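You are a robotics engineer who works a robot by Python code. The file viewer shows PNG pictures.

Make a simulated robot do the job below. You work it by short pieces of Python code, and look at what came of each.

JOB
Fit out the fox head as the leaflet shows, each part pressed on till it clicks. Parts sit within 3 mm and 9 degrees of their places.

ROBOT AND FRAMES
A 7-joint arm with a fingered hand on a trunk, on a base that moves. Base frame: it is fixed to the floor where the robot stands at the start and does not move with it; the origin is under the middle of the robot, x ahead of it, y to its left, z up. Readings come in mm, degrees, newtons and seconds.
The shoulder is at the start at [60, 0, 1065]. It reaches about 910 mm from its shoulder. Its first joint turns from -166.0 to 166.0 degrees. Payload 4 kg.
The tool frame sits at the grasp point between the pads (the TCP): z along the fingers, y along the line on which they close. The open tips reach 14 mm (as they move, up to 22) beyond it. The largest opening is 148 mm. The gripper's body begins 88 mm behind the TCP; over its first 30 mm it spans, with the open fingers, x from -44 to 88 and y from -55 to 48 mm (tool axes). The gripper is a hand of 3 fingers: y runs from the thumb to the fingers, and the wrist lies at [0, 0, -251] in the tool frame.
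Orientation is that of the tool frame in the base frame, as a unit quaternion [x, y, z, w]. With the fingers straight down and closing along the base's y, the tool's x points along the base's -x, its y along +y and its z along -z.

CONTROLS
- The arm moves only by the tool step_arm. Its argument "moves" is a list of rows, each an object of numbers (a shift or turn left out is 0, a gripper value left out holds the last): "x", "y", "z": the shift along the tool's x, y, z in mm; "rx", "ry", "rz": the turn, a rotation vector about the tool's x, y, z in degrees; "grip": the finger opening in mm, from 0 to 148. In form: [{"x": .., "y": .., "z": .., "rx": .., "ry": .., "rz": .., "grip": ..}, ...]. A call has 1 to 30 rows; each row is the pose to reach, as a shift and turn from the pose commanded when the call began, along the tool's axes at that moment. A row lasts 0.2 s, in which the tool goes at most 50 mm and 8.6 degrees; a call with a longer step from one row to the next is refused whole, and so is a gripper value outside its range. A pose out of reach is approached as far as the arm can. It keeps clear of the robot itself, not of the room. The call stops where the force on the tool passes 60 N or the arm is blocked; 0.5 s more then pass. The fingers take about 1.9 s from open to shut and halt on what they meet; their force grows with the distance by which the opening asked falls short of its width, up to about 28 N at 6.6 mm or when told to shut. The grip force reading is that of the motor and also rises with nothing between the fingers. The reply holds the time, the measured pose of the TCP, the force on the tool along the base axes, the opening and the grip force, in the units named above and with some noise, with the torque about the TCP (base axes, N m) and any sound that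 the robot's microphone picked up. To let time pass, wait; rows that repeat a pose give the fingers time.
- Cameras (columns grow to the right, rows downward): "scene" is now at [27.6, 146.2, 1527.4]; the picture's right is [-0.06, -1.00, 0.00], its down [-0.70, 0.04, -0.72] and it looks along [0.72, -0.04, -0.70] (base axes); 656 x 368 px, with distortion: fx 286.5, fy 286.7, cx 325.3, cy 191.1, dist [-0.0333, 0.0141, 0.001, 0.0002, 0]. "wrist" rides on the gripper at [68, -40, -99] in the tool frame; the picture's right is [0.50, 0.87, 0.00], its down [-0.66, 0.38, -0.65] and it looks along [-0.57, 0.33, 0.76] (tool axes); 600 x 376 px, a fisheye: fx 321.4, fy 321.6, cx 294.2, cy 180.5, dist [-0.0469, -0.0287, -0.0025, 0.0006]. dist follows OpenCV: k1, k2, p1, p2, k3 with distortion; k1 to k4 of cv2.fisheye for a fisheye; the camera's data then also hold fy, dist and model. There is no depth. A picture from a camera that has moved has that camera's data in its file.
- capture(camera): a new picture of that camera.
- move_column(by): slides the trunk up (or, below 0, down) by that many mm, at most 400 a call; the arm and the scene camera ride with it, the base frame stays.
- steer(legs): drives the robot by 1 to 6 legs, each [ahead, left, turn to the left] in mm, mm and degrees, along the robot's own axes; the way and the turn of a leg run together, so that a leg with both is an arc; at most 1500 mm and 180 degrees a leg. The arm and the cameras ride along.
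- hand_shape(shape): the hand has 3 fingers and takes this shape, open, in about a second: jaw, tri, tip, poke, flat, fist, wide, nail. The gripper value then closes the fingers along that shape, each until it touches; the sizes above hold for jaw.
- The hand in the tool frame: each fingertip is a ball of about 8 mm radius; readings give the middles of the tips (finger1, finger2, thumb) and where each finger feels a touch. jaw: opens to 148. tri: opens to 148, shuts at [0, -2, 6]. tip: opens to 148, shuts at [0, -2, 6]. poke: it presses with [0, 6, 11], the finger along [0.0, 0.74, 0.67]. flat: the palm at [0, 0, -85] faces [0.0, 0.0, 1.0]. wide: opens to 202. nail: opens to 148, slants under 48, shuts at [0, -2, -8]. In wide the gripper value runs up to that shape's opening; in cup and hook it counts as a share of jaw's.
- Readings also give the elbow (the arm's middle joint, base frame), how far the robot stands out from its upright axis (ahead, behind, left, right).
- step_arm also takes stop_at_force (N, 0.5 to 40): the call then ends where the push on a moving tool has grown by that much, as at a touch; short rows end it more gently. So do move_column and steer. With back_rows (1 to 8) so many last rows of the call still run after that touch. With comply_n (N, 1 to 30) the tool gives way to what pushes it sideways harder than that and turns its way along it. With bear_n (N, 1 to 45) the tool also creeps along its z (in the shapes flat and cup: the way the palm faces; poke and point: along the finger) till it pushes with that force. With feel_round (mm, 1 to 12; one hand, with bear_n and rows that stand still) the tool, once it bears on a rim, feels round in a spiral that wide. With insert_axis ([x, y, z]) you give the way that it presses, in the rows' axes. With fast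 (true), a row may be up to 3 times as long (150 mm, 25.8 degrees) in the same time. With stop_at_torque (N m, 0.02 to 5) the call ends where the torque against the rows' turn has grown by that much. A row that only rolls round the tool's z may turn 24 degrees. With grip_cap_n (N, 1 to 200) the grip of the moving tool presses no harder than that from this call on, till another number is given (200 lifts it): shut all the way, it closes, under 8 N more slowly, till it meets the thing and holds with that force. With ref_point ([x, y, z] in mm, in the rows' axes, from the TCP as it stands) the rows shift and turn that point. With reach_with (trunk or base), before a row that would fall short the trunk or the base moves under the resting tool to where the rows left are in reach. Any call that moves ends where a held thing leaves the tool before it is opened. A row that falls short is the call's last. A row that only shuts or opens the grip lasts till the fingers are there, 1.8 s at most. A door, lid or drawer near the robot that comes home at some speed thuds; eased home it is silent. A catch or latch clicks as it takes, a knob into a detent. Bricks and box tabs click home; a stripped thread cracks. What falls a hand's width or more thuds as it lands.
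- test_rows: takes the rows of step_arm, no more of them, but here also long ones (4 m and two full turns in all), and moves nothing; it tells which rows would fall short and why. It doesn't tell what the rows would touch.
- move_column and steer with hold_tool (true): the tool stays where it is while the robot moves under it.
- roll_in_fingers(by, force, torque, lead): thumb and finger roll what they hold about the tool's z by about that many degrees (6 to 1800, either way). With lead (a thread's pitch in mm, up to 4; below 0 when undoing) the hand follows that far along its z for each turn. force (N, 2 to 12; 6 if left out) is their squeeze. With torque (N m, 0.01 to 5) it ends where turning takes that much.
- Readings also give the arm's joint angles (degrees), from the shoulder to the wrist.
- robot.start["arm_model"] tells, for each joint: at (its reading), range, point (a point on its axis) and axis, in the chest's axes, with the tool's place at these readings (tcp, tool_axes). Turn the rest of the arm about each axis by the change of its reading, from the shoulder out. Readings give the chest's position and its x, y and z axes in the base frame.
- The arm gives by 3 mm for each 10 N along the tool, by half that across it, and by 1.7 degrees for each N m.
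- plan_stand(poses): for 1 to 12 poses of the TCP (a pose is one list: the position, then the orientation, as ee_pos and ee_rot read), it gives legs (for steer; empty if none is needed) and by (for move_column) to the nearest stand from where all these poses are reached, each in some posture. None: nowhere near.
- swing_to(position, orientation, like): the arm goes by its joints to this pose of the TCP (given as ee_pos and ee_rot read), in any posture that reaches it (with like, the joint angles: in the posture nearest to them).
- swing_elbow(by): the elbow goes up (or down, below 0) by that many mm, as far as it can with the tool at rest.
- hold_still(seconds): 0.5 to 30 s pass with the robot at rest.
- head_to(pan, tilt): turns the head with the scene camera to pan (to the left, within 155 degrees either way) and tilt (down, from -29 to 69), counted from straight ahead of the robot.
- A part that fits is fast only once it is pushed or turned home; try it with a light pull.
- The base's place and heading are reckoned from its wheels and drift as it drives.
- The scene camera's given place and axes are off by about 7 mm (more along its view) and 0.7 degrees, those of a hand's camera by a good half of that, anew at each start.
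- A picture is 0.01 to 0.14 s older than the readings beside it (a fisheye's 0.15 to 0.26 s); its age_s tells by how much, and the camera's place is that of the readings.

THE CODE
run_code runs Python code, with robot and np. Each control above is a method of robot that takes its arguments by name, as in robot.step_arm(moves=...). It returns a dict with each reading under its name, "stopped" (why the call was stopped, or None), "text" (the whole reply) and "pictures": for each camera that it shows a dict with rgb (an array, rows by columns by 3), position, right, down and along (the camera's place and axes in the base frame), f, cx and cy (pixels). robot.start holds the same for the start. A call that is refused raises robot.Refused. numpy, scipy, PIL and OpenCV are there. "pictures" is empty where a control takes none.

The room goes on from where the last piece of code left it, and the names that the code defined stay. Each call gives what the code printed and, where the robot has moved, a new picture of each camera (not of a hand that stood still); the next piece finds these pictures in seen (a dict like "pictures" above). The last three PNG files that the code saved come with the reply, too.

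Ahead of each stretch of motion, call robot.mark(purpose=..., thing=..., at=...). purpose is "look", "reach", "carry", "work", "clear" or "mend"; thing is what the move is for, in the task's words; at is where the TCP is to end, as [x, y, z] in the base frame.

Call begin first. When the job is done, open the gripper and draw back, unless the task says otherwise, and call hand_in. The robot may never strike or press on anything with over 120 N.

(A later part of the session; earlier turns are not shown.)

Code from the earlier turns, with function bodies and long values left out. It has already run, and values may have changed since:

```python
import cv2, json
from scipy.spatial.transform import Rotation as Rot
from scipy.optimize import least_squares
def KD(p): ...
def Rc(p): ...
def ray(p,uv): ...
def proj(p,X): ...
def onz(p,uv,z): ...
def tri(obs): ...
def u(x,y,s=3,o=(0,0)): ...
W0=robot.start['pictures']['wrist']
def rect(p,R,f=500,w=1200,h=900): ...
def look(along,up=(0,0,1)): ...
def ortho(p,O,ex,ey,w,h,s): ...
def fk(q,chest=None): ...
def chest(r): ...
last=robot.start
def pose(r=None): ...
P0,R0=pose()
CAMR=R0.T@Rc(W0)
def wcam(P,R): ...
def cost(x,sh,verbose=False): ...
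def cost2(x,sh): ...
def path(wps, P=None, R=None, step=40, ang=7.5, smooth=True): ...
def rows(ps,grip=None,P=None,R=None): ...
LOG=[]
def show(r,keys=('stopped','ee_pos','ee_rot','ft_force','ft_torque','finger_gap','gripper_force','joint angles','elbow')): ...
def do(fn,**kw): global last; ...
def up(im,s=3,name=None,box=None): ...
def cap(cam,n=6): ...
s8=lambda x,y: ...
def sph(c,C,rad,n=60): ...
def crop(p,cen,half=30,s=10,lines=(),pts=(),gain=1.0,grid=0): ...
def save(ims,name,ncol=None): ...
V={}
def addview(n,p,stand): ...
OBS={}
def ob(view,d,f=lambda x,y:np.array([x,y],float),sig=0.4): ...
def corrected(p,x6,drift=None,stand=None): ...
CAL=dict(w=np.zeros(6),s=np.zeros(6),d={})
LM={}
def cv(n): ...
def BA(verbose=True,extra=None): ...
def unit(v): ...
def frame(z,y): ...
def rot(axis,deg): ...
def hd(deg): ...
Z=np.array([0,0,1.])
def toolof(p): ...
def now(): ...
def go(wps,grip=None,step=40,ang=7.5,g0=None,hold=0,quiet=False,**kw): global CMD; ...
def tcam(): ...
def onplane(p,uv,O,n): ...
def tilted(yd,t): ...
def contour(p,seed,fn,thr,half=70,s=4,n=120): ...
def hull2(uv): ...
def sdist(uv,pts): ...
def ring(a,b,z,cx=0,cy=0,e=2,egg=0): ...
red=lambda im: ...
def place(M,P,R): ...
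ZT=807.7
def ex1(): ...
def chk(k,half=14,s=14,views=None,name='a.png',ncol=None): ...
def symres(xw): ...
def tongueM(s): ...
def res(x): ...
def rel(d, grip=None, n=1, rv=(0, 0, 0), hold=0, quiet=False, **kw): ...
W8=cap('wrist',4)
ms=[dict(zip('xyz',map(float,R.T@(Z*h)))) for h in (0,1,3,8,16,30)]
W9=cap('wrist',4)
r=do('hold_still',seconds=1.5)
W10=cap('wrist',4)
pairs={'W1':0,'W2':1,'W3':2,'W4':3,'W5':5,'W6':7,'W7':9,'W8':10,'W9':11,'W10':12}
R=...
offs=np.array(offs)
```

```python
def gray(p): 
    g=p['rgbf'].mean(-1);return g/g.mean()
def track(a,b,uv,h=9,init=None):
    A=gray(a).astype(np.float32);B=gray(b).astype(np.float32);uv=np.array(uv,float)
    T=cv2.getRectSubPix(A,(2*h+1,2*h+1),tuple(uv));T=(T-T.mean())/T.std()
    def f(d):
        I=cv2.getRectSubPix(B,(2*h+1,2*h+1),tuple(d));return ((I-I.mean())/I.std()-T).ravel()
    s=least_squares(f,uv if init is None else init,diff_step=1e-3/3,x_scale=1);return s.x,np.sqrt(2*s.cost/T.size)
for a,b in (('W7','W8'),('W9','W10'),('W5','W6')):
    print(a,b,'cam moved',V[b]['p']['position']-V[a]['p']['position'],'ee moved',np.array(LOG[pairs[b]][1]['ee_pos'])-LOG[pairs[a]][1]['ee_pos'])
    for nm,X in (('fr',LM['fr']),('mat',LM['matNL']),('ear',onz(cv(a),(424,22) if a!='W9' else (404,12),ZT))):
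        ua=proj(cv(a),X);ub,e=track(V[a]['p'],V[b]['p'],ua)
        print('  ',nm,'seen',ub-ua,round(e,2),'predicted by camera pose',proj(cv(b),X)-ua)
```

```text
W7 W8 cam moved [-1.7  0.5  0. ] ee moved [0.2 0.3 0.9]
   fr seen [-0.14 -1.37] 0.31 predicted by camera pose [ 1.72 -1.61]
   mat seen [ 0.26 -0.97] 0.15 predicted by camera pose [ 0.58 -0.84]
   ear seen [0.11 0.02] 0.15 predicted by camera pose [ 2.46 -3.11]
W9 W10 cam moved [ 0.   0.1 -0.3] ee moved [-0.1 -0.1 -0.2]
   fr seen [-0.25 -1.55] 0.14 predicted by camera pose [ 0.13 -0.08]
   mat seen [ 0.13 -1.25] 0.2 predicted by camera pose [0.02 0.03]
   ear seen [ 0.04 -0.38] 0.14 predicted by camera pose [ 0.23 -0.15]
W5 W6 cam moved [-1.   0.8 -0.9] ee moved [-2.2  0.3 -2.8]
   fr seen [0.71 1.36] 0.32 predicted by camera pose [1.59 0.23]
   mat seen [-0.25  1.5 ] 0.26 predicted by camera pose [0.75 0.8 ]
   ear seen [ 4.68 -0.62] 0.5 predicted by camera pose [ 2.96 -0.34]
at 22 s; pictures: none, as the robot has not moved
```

```python
CAMp=np.array([67.9,-39.8,-99.7])
def meas(r=None):
    r=r or last
    Pc,Rc_=now();return (Pc+np.array(r['ee_pos']))/2,Rc_
ST={}
def reset_state(var=0.3):
    P,R=meas();ST.update(P=P,R=R,v=var)
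reset_state()
def fmean(r):
    return np.array(r.get('mean force',r['ft_force']),float)
def run(ps,grip=None,quiet=False,**kw):
    P,R=ST['P'],ST['R']
    assert len(ps)<=30,len(ps)
    r=do('step_arm',moves=rows(ps,grip,P,R),**kw)
    Pm,Rm=meas();Pt,Rt=ps[-1];F=fmean(r)
    e=Pm-Pt;er=Rot.from_matrix(Rm@Rt.T).as_rotvec()
    special=r['stopped'] or any(k in kw for k in('bear_n','comply_n','reach_with'))
    if special or (np.linalg.norm(e)>4 and np.linalg.norm(F)<2):
        Ft=Rm.T@F;give=Rm@(Ft*[.15,.15,.3]) if np.linalg.norm(F)>1.5 else 0
        ST.update(P=Pm-give,R=Rm,v=.3)
    elif np.linalg.norm(F)>2: ST.update(P=np.array(Pt,float),R=Rt)
    else:
        d=np.linalg.norm(Pt-P);v=ST['v']+.04+(.006*d)**2;K=v/(v+.2)
        ST.update(P=Pt+K*e,R=Rot.from_rotvec(er*max(K,.5)).as_matrix()@Rt,v=v*(1-K))
    ST['act']=(ST['P'].copy(),ST['R']) if np.linalg.norm(F)<2 else (Pm,Rm)
    if not quiet: show(r);print('err',e,np.degrees(er),'tips',r['fingertips'])
    return r
def go(wps,grip=None,step=40,ang=7.5,hold=1,g0=None,**kw):
    ps=path(wps,ST['P'],ST['R'],step,ang);n=len(ps);ps+=[ps[-1]]*hold
    g=grip
    if g0 is not None: g=np.r_[np.linspace(g0,grip,n+1)[1:],[grip]*hold]
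    return run(ps,g,**kw)
def rel(d,grip=None,n=1,rv=(0,0,0),hold=0,**kw):
    ps=[(ST['P']+np.array(d,float)*i/n,Rot.from_rotvec(np.radians(rv)*i/n).as_matrix()@ST['R']) for i in list(range(1,n+1))+[n]*hold]
    return run(ps,grip,**kw)
def test(wps,step=40,ang=7.5):
    ps=path(wps,ST['P'],ST['R'],step,ang);print(len(ps),robot.test_rows(moves=rows(ps[-30:] if len(ps)<=30 else ps[::-2][::-1],None,ST['P'],ST['R']))['text'])
CUR=1
def snap(name,n=5,scene=False):
    p=cap('wrist',n);P,R=ST['act'];c=wcam(P,R)
    for k in('position','right','down','along'): p[k]=c[k]
    p['P'],p['R'],p['r']=P.copy(),R.copy(),last;addview(name,p,CUR)
    if scene: addview('S'+name,cap('scene',4),CUR)
    return p
# average the two readings for the earlier views
for v,i in pairs.items():
    p=V[v]['p'];R=Rc(p)@CAMR.T;P=(p['position']-R@CAMp+LOG[i][1]['ee_pos'])/2;p['position']=P+R@CAMp;p['P']=P;p['R']=R
HY=9.3;HA=hd(HY);HB=hd(HY+90)
Rp=tilted(HA,8)
Pp=LM['tongue']+np.array([0,0,2])
PA=Pp-HA*75+Z*125
Rm1=rot(Z,25)@ST['R'];Rm2=rot(Z,60)@ST['R']
wps=[(np.array([594,420,980.]),ST['R']),(np.array([580,290,1135.]),Rm1),(np.array([590,90,1140.]),Rm2),(PA,Rp)]
test(wps,36,6)
```

```text
23 every row is in reach
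fingertips at the last pose, as now bent (base frame): [[694.0, -104.0, 1039.0], [701.0, -141.0, 1038.0], [673.0, -127.0, 1036.0]]
at 22 s; pictures: scene, wrist
```

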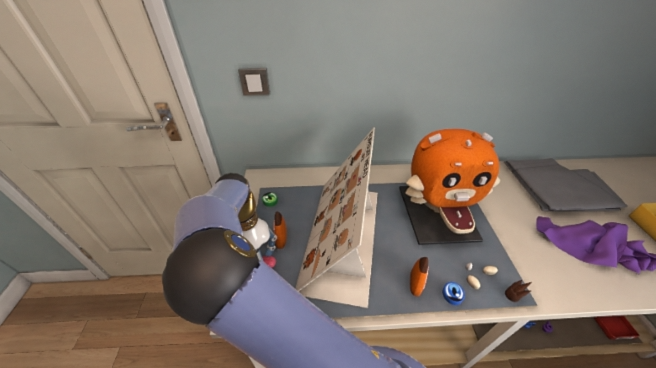

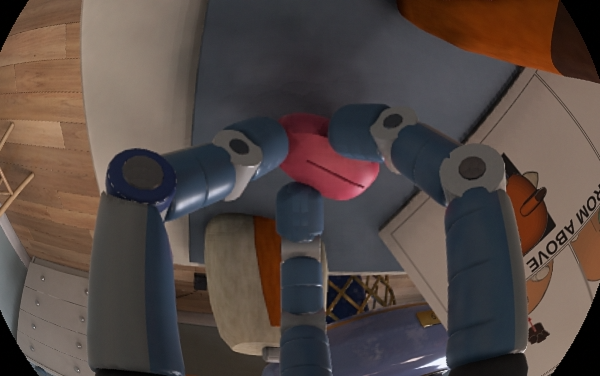

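```python
robot.mark(purpose='carry',thing='tongue',at=(Pp-HA*12+Z*15).tolist())
r=go(wps,step=36,ang=6)
A1=snap('A1',scene=True);up(A1,3,'w.png')
```

```text
{'stopped': None, 'ee_pos': [687.9, -122.5, 1044.2], 'ee_rot': [0.644, 0.762, 0.054, 0.044], 'ft_force': [0.3, 1.0, -0.2], 'ft_torque': [0.01, -0.01, 0.0], 'finger_gap': 25.1, 'gripper_force': 4.8, 'joint angles': [-93.8, -45.4, -97.1, 90.9, -45.0, 76.5, -1.2], 'elbow': [327.8, -155.0, 1297.8]}
['touch: [[14.4, 9.5, 12.1], [-13.7, 10.7, 12.3], -]', "joints allow a turn about the tool's z of: [200.0, -180.0]"]
err [1.2  0.99 1.  ] [-0.    0.08  0.28] tips [[19.0, 7.6, 5.9], [-18.1, 7.7, 5.5], [-1.0, -16.0, 3.6]]
at 27 s; pictures: scene, wrist, w.png
```

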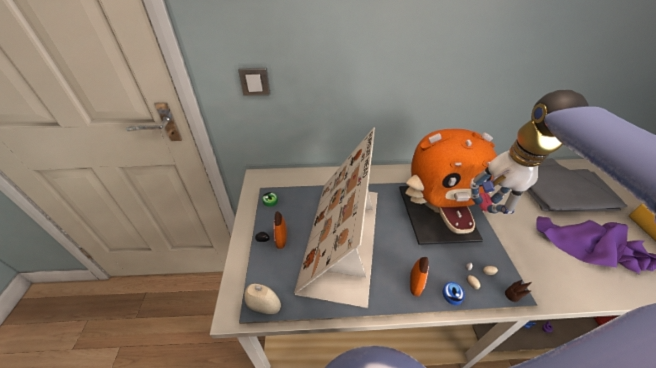

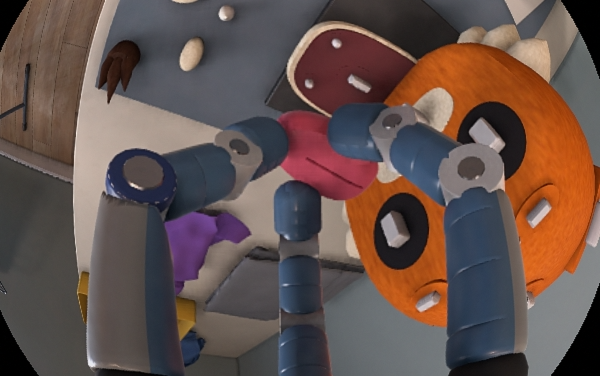

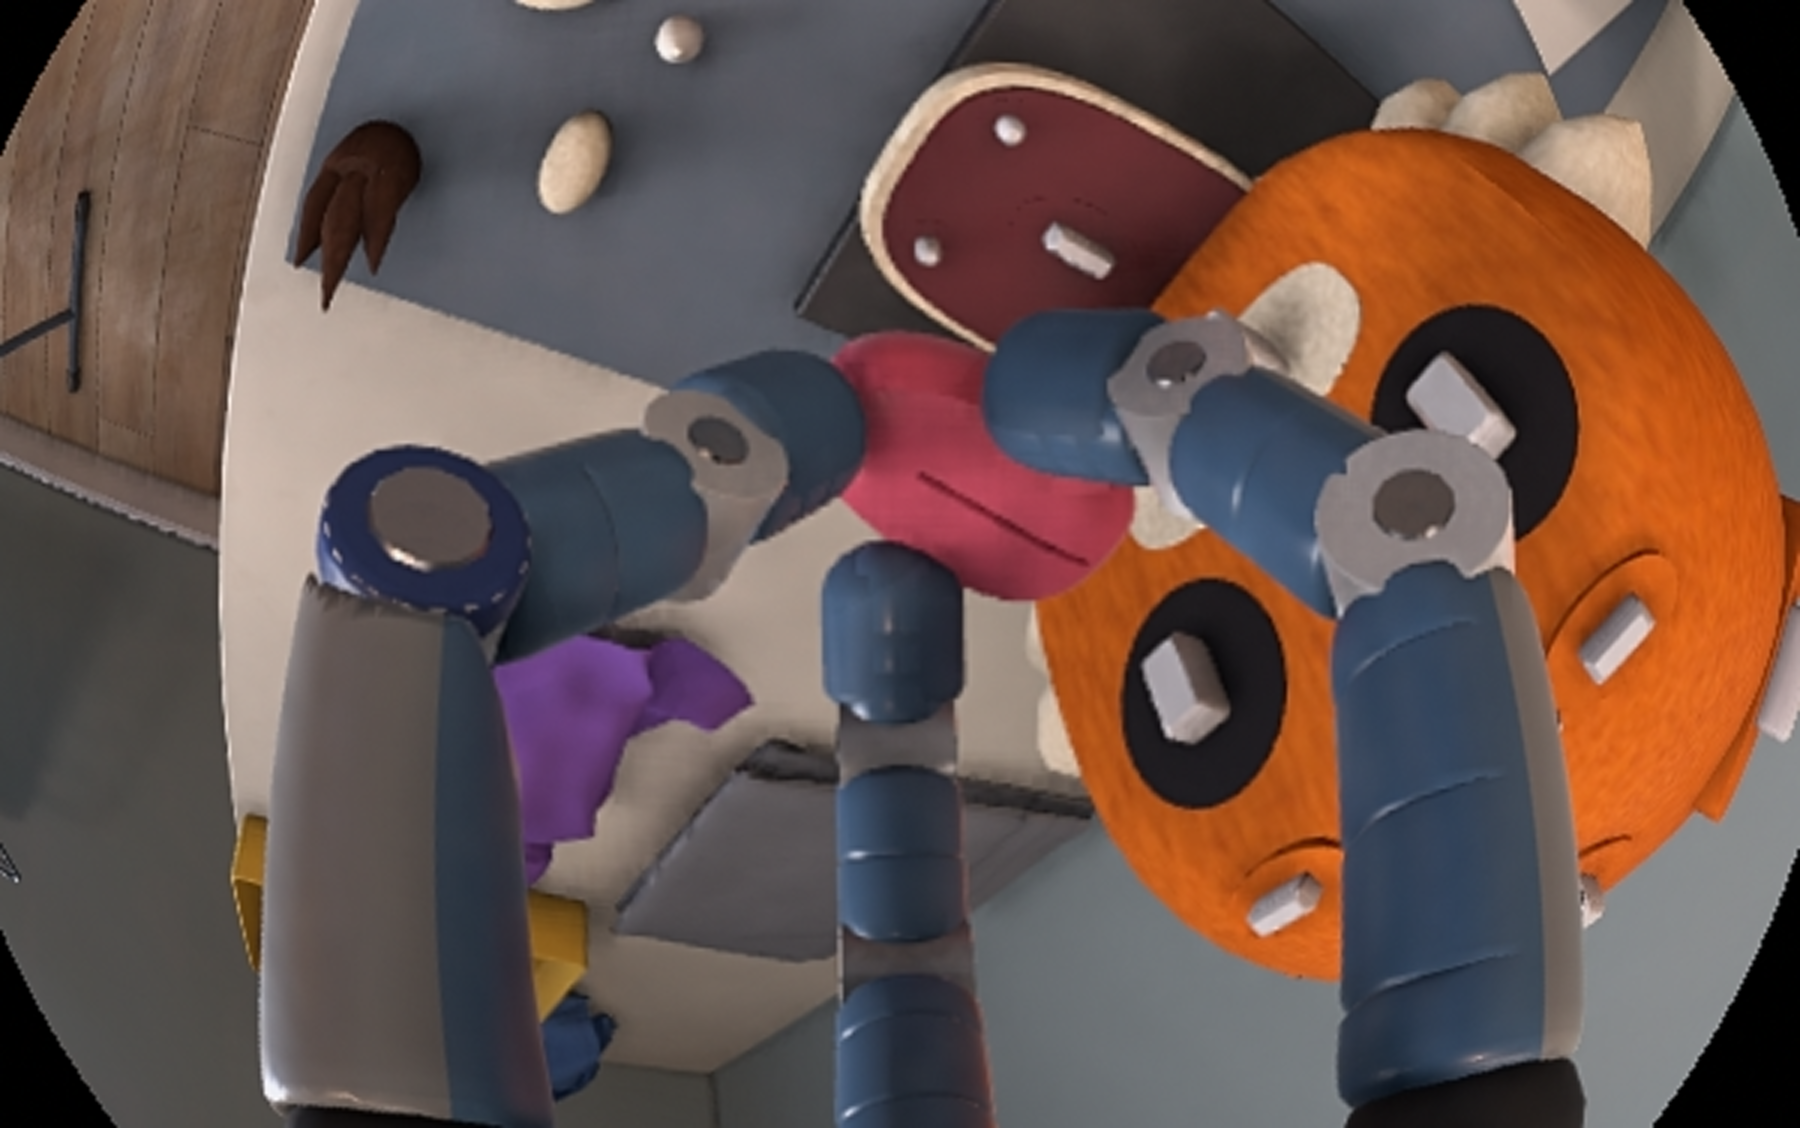

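```python
save([crop(p,(315,155),75,6,gain=1.3,grid=10) for p in (W8,A1)],'a.png')
save([crop(A1,(335,65),45,10,gain=1.2,grid=10),crop(V['SA1']['p'],(490,195),45,10,gain=1.2,grid=10)],'b.png')
save([crop(A1,c,45,10,gain=1.2,grid=10) for c in ((400,232),(490,135),(430,295),(540,213))],'c.png',2)
```

```text
at 27 s; pictures: a.png, b.png, c.png
```

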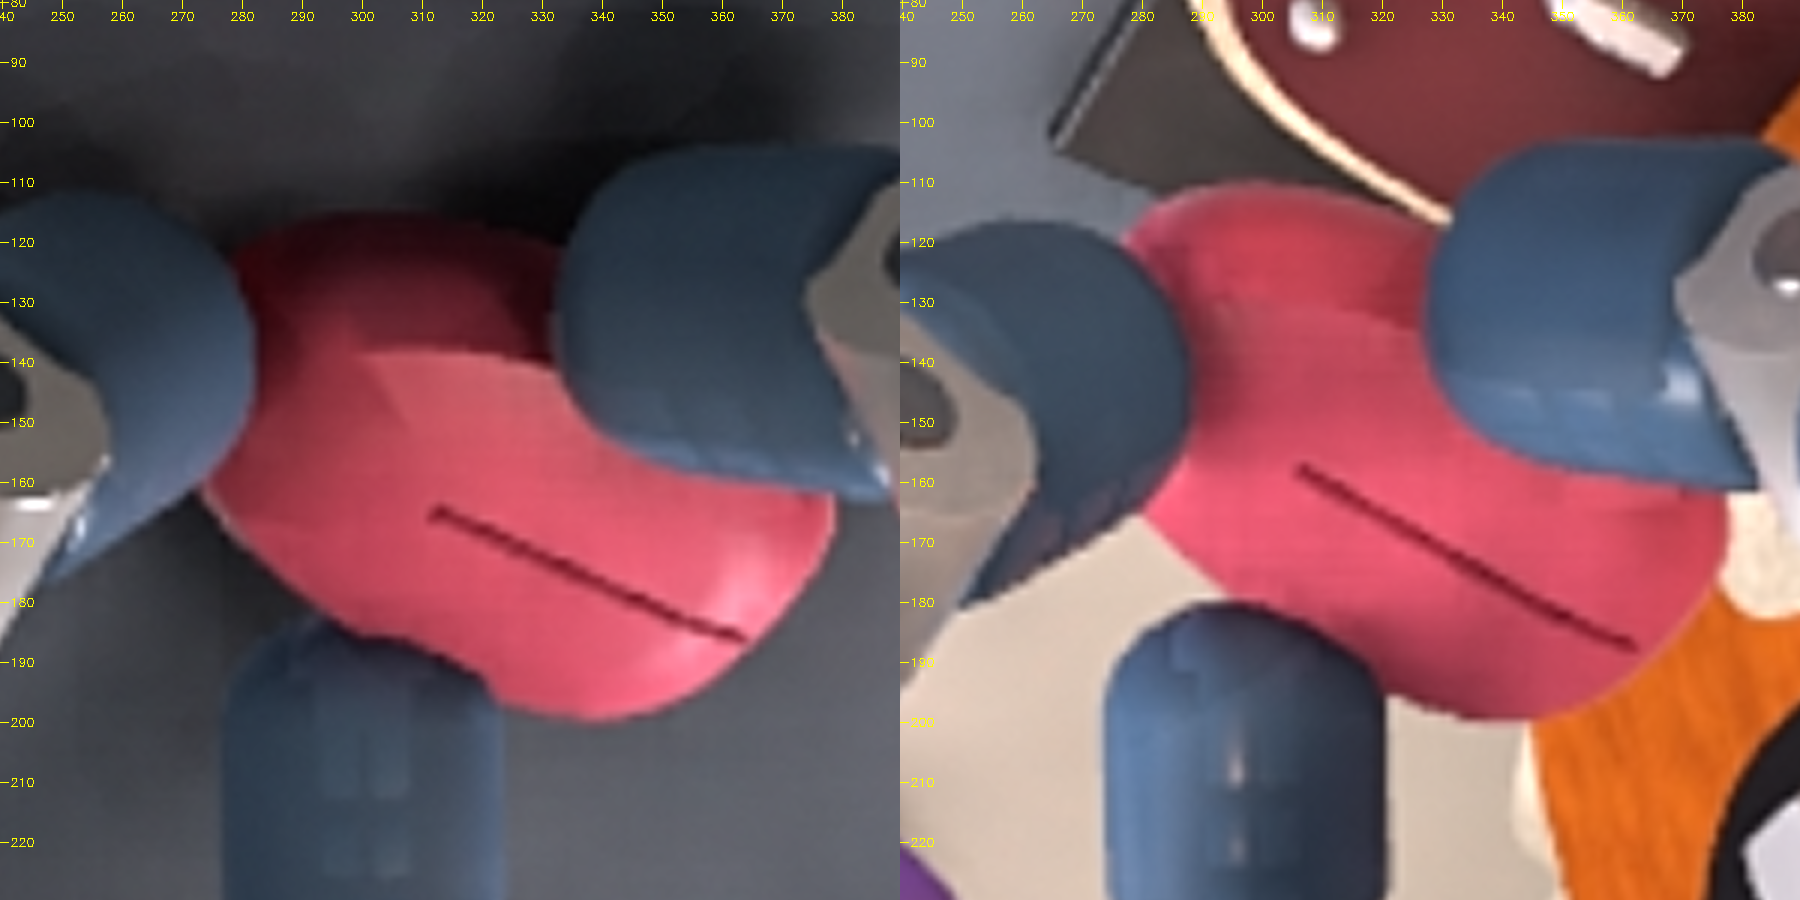

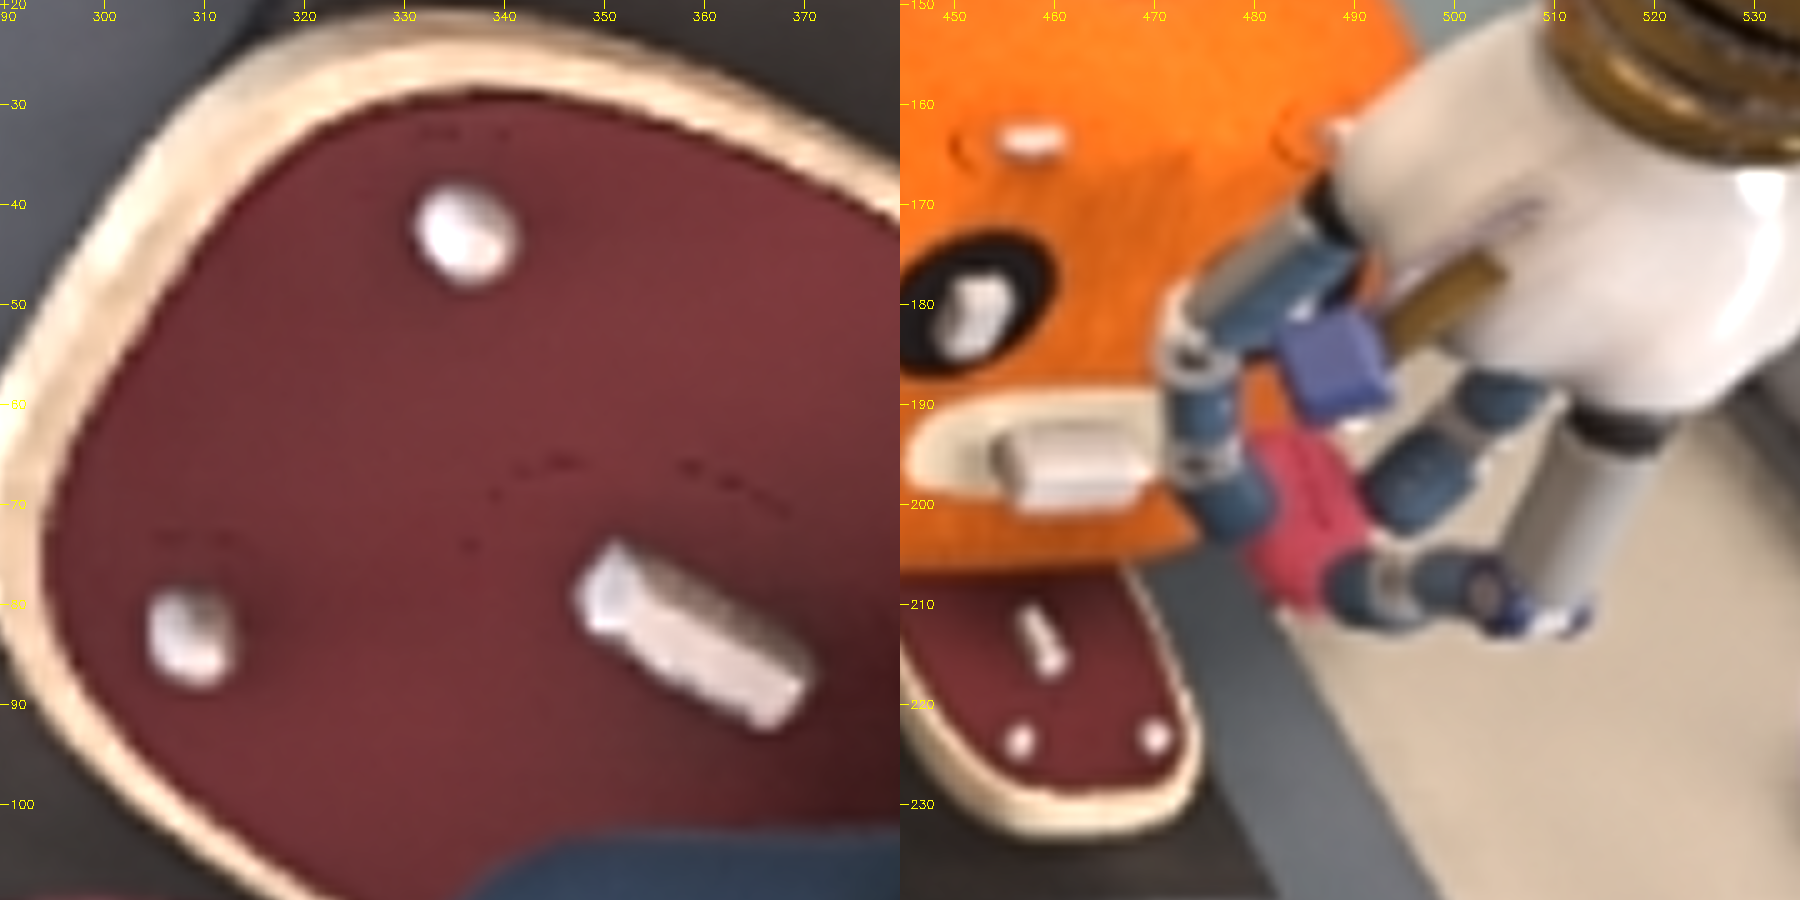

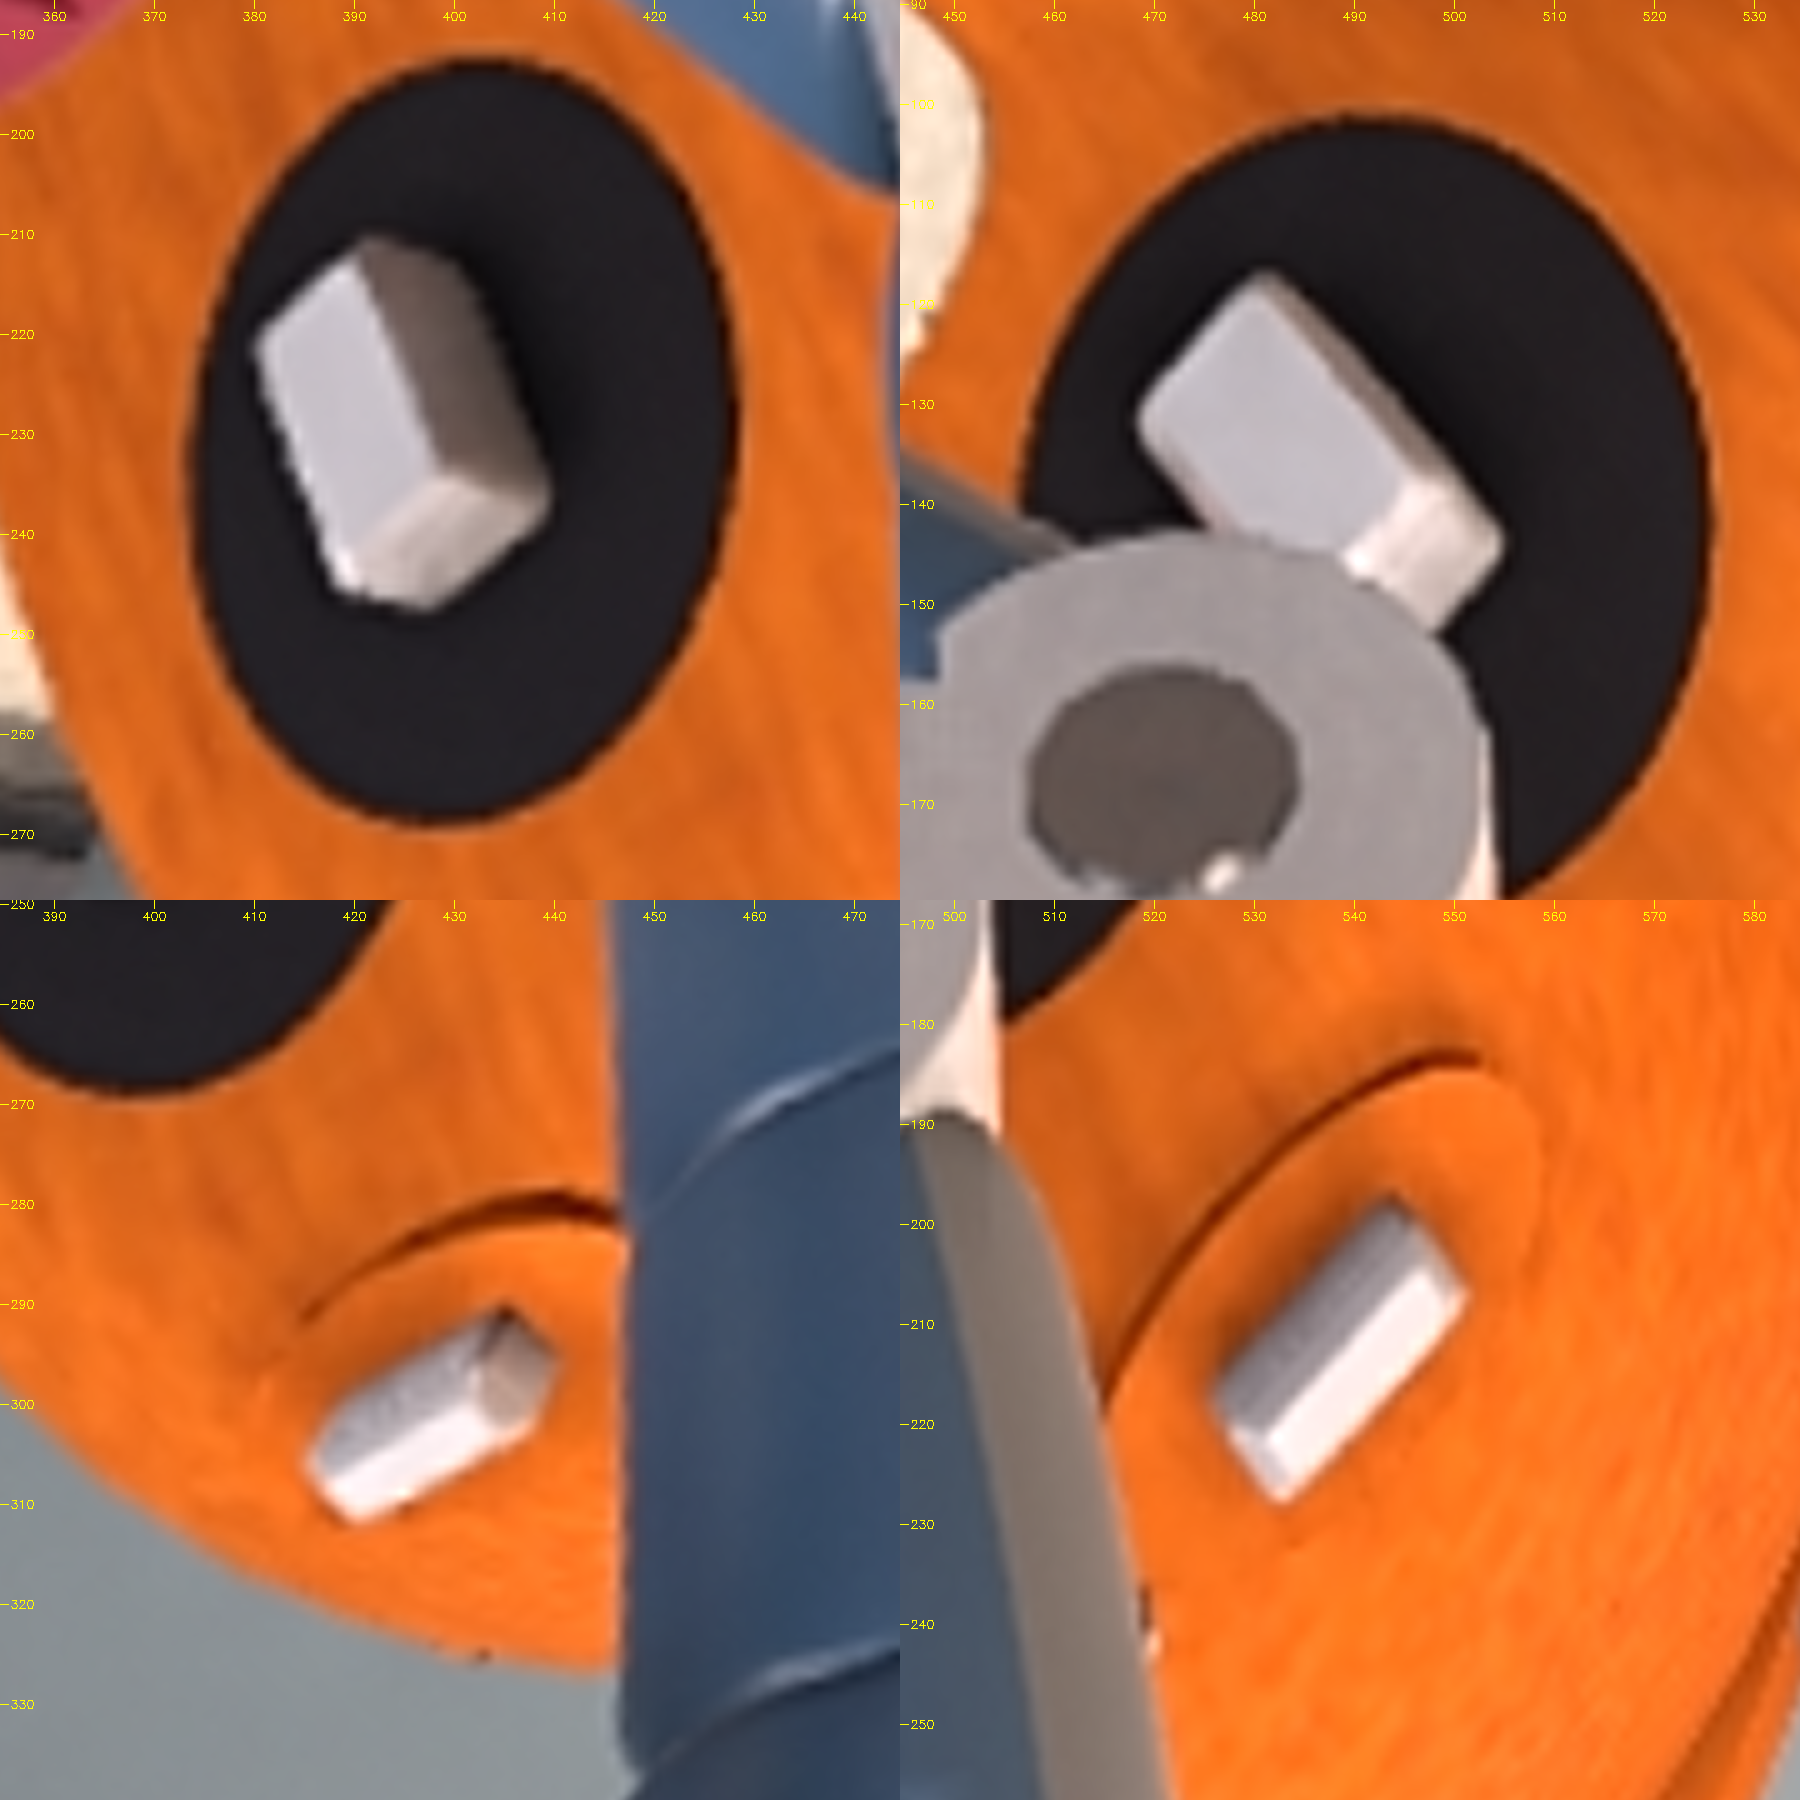

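```python
import time
PAR={};PRI={};BLK={}
def par(n,x,sig=None,mean=None):
    PAR[n]=np.array(x,float)
    if sig is not None: PRI[n]=(np.array(x if mean is None else mean,float),np.broadcast_to(np.array(sig,float),PAR[n].shape).copy())
par('w',CAL['w'],[3,3,4,.35,.35,.35],np.zeros(6));par('s',CAL['s'],[5,5,7,.5,.5,.5],np.zeros(6))
par('d0',CAL['d'][0],[4,4,.4],np.zeros(3));par('d1',[0,0,0],[.01,.01,.001])
def vdeps(v):
    k='v'+v;wr=V[v]['p']['model']=='fisheye'
    if k not in PAR: par(k,np.zeros(6),[.45,.45,.45,.08,.08,.08] if wr else [.6,.6,.6,.08,.08,.08])
    return [k,'w' if wr else 's','d%d'%V[v]['stand']]
def cv(v):
    a,b,c=vdeps(v);return corrected(V[v]['p'],PAR[a]+PAR[b],PAR[c],V[v]['stand'])
def tcam(): return corrected(wcam(np.zeros(3),np.eye(3)),PAR['w'])
def solve(free=None,iters=12,fs=2.,verbose=True):
    blks=[b for b in BLK.values() if free is None or set(b[0])&set(free)]
    names=sorted({n for b in blks for n in b[0] if free is None or n in free});off={};N=0
    for n in names: off[n]=N;N+=len(PAR[n])
    def cost():
        c=sum((2*fs*fs*(np.sqrt(1+(np.asarray(f())/fs)**2)-1)).sum() for _,f in blks)
        return c+sum((((PAR[n]-PRI[n][0])/PRI[n][1])**2).sum() for n in names if n in PRI)
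    lam=1e-4;c0=cost()
    for it in range(iters):
        H=np.zeros((N,N));g=np.zeros(N)
        for deps,f in blks:
            r0=np.asarray(f(),float);w=1/np.sqrt(1+(r0/fs)**2);J=[];ix=[]
            for n in deps:
                if n not in off: continue
                for i in range(len(PAR[n])):
                    PAR[n][i]+=1e-3;J.append((np.asarray(f())-r0)/1e-3);PAR[n][i]-=1e-3;ix.append(off[n]+i)
            J=np.array(J).T;H[np.ix_(ix,ix)]+=J.T@(J*w[:,None]);g[ix]+=J.T@(w*r0)
        for n in names:
            if n in PRI:
                ix=off[n]+np.arange(len(PAR[n]));H[ix,ix]+=1/PRI[n][1]**2;g[ix]+=(PAR[n]-PRI[n][0])/PRI[n][1]**2
        old={n:PAR[n].copy() for n in names}
        for k in range(8):
            dx=-np.linalg.solve(H+lam*np.diag(np.diag(H)+1e-6),g)
            for n in names: PAR[n][:]=old[n]+dx[off[n]:off[n]+len(old[n])]
            c=cost()
            if c<c0: lam=max(lam/5,1e-8);break
            lam*=8
        else:
            for n in names: PAR[n][:]=old[n]
            break
        dn=c0-c;c0=c
        if dn<0.02: break
    sd=np.sqrt(np.abs(np.diag(np.linalg.pinv(H))))
    for n in names: SD[n]=sd[off[n]:off[n]+len(PAR[n])]
    if verbose: print('cost',round(c0,1),'iters',it+1,'N',N)
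SD={}
def pp(*ns):
    for n in ns: print(n,PAR[n],'+-',SD.get(n))
def rms(pref=''):
    print({k:round(float(np.sqrt(np.mean(np.asarray(b[1]())**2))),1) for k,b in BLK.items() if k.startswith(pref)})
# head frame: origin between the eye seats, a into the face, b left, z up
par('H',[792.2,-106.1,1020,9.3])
def Hf(): return PAR['H'][:3],rot(Z,PAR['H'][3])
def Hw(X): O,R=Hf();return np.asarray(X,float)@R.T+O
def Hl(X): O,R=Hf();return (np.asarray(X,float)-O)@R
def pegM(l,w,h,ch):
    s=np.array([[1,1],[1,-1],[-1,-1],[-1,1]])/2
    return np.vstack([np.c_[s*[l,w],np.zeros(4)],np.c_[s*[l,w],np.full(4,h-ch)],np.c_[s*[l-2*ch*.7,w-2*ch*.7],np.full(4,h)]])
def pinM(r,h,ch): return np.vstack([ring(r,r,0),ring(r,r,h-ch),ring(r-.7*ch,r-.7*ch,h)])[::2]
par('eye',[42.5,24],[5,5]);par('eyeS',[20,9,10,1.5],[6,4,4,.7])
par('jaw',[-33,-106,-70,19],10);par('tonS',[18,6,6,1.5],[6,3,3,.7]);par('thS',[3,6,1.2],[2,3,.6])
par('muz',[-55],10);par('muzS',[30,12,15,2],[8,5,6,1])
par('brow',[3,42,53,35,0,0],[10,8,8,20,10,10]);par('browS',[16,5,6,1.3],[6,3,3,.7])
par('tuf',[50,78,15],[10,10,15]);par('tufS',[14,8,10,1.5],[6,4,4,.7])
par('ear',[95,72,65,28],[10,10,10,10]);par('earS',[32,10,14,2],[8,5,5,1])
def seat(k):
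    # origin and axes (long, short, out) in the head frame
    sg=1 if k[-1]=='L' else -1;A,B=np.eye(3)[0],np.eye(3)[1]
    if k.startswith('eye'): return np.array([0,sg*PAR['eye'][0],0]),np.array([Z,np.cross(-A,Z),-A]).T
    if k=='tongue': return np.array([PAR['jaw'][0],0,PAR['jaw'][1]]),np.array([-A,-B,Z]).T
    if k.startswith('th'): return np.array([PAR['jaw'][2],sg*PAR['jaw'][3],PAR['jaw'][1]]),np.eye(3)
    if k=='muz': return np.array([0,0,PAR['muz'][0]]),np.array([B,np.cross(-A,B),-A]).T
    if k.startswith('br'):
        a,b,z,el,yw,ro=PAR['brow'];R=rot(Z,-sg*yw)@rot(B,el)@rot(A,sg*ro)@np.array([B,np.cross(-A,B),-A]).T
        return np.array([a,sg*b,z]),R
    if k=='tuft': return np.array([PAR['tuf'][0],0,PAR['tuf'][1]]),rot(B,-PAR['tuf'][2])@np.array([-A,-B,Z]).T
    if k.startswith('ear'): a,b,z,t=PAR['ear'];return np.array([a,sg*b,z]),rot(A,-sg*t)@np.array([B,-A,Z]).T
PD=dict(eye=('eye','eyeS'),tongue=('jaw','tonS'),th=('jaw','thS'),muz=('muz','muzS'),br=('brow','browS'),tuft=('tuf','tufS'),ear=('ear','earS'))
def pdeps(k): return list(PD[k.rstrip('LR')])
def seatW(k): o,R=seat(k);return Hw(o),Hf()[1]@R
def pegW(k):
    S=PAR[pdeps(k)[1]];M=pinM(*S) if k.startswith('th') else pegM(*S);return place(M,*seatW(k))
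def discW(k): r=PAR['eye'][1];return place(ring(r,r,0),*seatW(k))
def add_center(k,v,uv,sig):
    def f():
        q=proj(cv(v),discW(k) if k.startswith('eye') else pegW(k));return ((q.max(0)+q.min(0))/2-uv)/sig
    BLK['c_%s_%s'%(k,v)]=(vdeps(v)+['H']+pdeps(k),f)
def add_sil(k,v,pts,sig=1.,disc=False):
    pts=np.array(pts,float)
    BLK['%s_%s_%s'%('disc' if disc else 'sil',k,v)]=(vdeps(v)+['H']+pdeps(k),lambda:sdist(proj(cv(v),discW(k) if disc else pegW(k)),pts)/sig)
def add_lm(k,v,uv,sig):
    n='L'+k
    if n not in PAR: par(n,LM[k])
    uv=np.array(uv,float);BLK['l_%s_%s'%(k,v)]=(vdeps(v)+[n],lambda:(proj(cv(v),PAR[n])-uv)/sig)
HK=['tongue','thL','thR','eyeL','eyeR','brL','brR','tuft','earL','earR','muz']
ob('A1',dict(plFR=(265.4,104.6)),sig=.7);ob('A1',dict(matNR=(289,262),pbr2=(575,162)),u,.8)
for k,d in OBS.items():
    for v,(uv,sg) in d.items():
        if k in HK: add_center(k,v,uv,sg*1.2)
        elif k not in('tc','lfB'): add_lm(k,v,uv,sg)
BLK['sym']=(['w'],lambda:np.array(symres(PAR['w'])))
ZT=808
BLK['zt']=(['LmatNL','LmatNR','LplFL','LplFR'],lambda:np.array([PAR['LmatNL'][2]-ZT,PAR['LmatNR'][2]-ZT,PAR['LplFL'][2]-PAR['LplFR'][2]])/.7)
def edge(p,seed,fn,half=30,n=40,frac=.5,excl=None):
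    return contour(p,seed,fn,0,half=half,n=n)
blue=lambda t:(lambda im:im[...,2]-t)
def autosil(v,seed,t,half=30,n=36,keep=None):
    c=contour(V[v]['p'],seed,blue(t),0,half=half,n=n)
    return c if keep is None else c[[bool(keep(*q)) for q in c]]
sil={'tongue':autosil('A1',(359,84),80),'thL':autosil('A1',(336,43),85,12,14),'thR':autosil('A1',(308.5,84),85,12,14),'eyeR':autosil('A1',(392,230),52,28),'eyeL':autosil('A1',(484,132),55,28,60,lambda x,y:y<139 or (x>499 and y<149)),'brR':autosil('A1',(428,303),65,18,30,lambda x,y:x<442),'brL':autosil('A1',(538,214),65,20)}
for k,c in sil.items(): add_sil(k,'A1',c,1.2)
dark=lambda im:110-im[...,0]+2*np.maximum(im[...,2]-50,0)
cR=contour(A1,(415,230),lambda im:105-im[...,0],0,half=46,n=50);cR=cR[np.hypot((cR[:,0]-401)/27.5,(cR[:,1]-231)/38.5)<1.08];cR=cR[np.hypot((cR[:,0]-401)/27.5,(cR[:,1]-231)/38.5)>.92]
cL=contour(A1,(512,135),lambda im:105-im[...,0],0,half=58,n=120);cL=cL[(cL[:,1]<135)&(np.hypot((cL[:,0]-491.5)/34.5,(cL[:,1]-141)/40)>.92)&(np.hypot((cL[:,0]-491.5)/34.5,(cL[:,1]-141)/40)<1.08)|((cL[:,0]>512)&(cL[:,1]<175))]
add_sil('eyeR','A1',cR,1.2,True);add_sil('eyeL','A1',cL,1.2,True)
t=time.time();solve(iters=25);print(time.time()-t)
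pp('w','s','d0','H','eye','eyeS','jaw','tonS','thS','muz','brow','browS','tuf','ear','LplFR','LplFL');rms('sil');rms('disc');rms('c_')
def headlines(v,ks=HK):
    c=cv(v);return [hull2(proj(c,pegW(k)))[0] for k in ks]+[(proj(c,np.vstack([discW(k),discW(k)[:1]])),(255,255,0)) for k in('eyeL','eyeR')]
save(crop(A1,(440,170),(150,150),5,headlines('A1'),np.vstack(list(sil.values())+[cL,cR])[::3]),'a.png')
```

```text
cost 240.1 iters 5 N 183
4.406826496124268
w [-3.35 -1.55  7.13 -0.43  0.07  0.48] +- [0.36 0.77 0.81 0.1  0.09 0.09]
s [ 2.56 -2.5   4.6  -0.21  0.1  -0.35] +- [2.27 2.33 1.57 0.16 0.16 0.11]
d0 [-4.14 -1.22  0.36] +- [0.77 1.31 0.1 ]
H [ 787.08 -102.87 1020.89    9.74] +- [0.88 0.64 0.99 0.19]
eye [42.1 25.9] +- [0.21 0.15]
eyeS [20.4  12.56 10.15  1.58] +- [0.51 0.32 0.74 0.69]
jaw [ -31.45 -105.15  -65.54   19.22] +- [0.61 0.86 0.59 0.24]
tonS [17.84  4.93  8.2   1.38] +- [1.   0.48 1.44 0.68]
thS [2.95 5.5  1.22] +- [0.25 1.36 0.59]
muz [-53.36] +- [1.07]
brow [ 4.4  42.23 51.97 44.66  0.88 -2.42] +- [ 0.75  0.3   0.53 11.07  6.77  3.1 ]
browS [14.79  6.08  6.    1.15] +- [0.43 0.52 1.12 0.67]
tuf [56.48 76.08 15.28] +- [ 1.57  2.11 14.47]
ear [94.55 71.32 64.29 28.45] +- [1.02 1.61 2.35 9.74]
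LplFR [ 752.65 -211.61  816.31] +- [1.8  1.5  2.41]
LplFL [720.88 -14.31 816.27] +- [2.21 1.15 2.49]
{'sil_tongue_A1': 0.4, 'sil_thL_A1': 0.3, 'sil_thR_A1': 0.5, 'sil_eyeR_A1': 0.5, 'sil_eyeL_A1': 0.8, 'sil_brR_A1': 0.4, 'sil_brL_A1': 0.3}
{'disc_eyeR_A1': 1.0, 'disc_eyeL_A1': 1.1}
{'c_tongue_S2': 0.2, 'c_tongue_S1': 0.2, 'c_tongue_W0': 0.2, 'c_thL_S2': 0.1, 'c_thL_S1': 0.4, 'c_thL_W0': 0.4, 'c_thR_S2': 0.1, 'c_thR_S1': 0.3, 'c_thR_W0': 0.1, 'c_eyeL_S2': 0.8, 'c_eyeL_S1': 0.7, 'c_eyeL_W0': 0.6, 'c_eyeR_S2': 0.6, 'c_eyeR_S1': 0.4, 'c_eyeR_W0': 0.4, 'c_brL_S2': 0.6, 'c_brL_S1': 0.5, 'c_brL_W0': 0.9, 'c_brL_W1': 1.1, 'c_brR_S2': 0.5, 'c_brR_S1': 0.4, 'c_brR_W0': 0.9, 'c_brR_W1': 0.5, 'c_tuft_S2': 0.2, 'c_tuft_S1': 0.4, 'c_tuft_W0': 0.3, 'c_tuft_W1': 0.4, 'c_earL_S2': 0.3, 'c_earL_S1': 0.3, 'c_earL_W2': 0.7, 'c_earR_S2': 0.4, 'c_earR_S1': 0.2, 'c_earR_W0': 0.2, 'c_muz_S2': 0.3, 'c_muz_S1': 0.7, 'c_muz_W0': 0.2}
at 27 s; pictures: a.png
```

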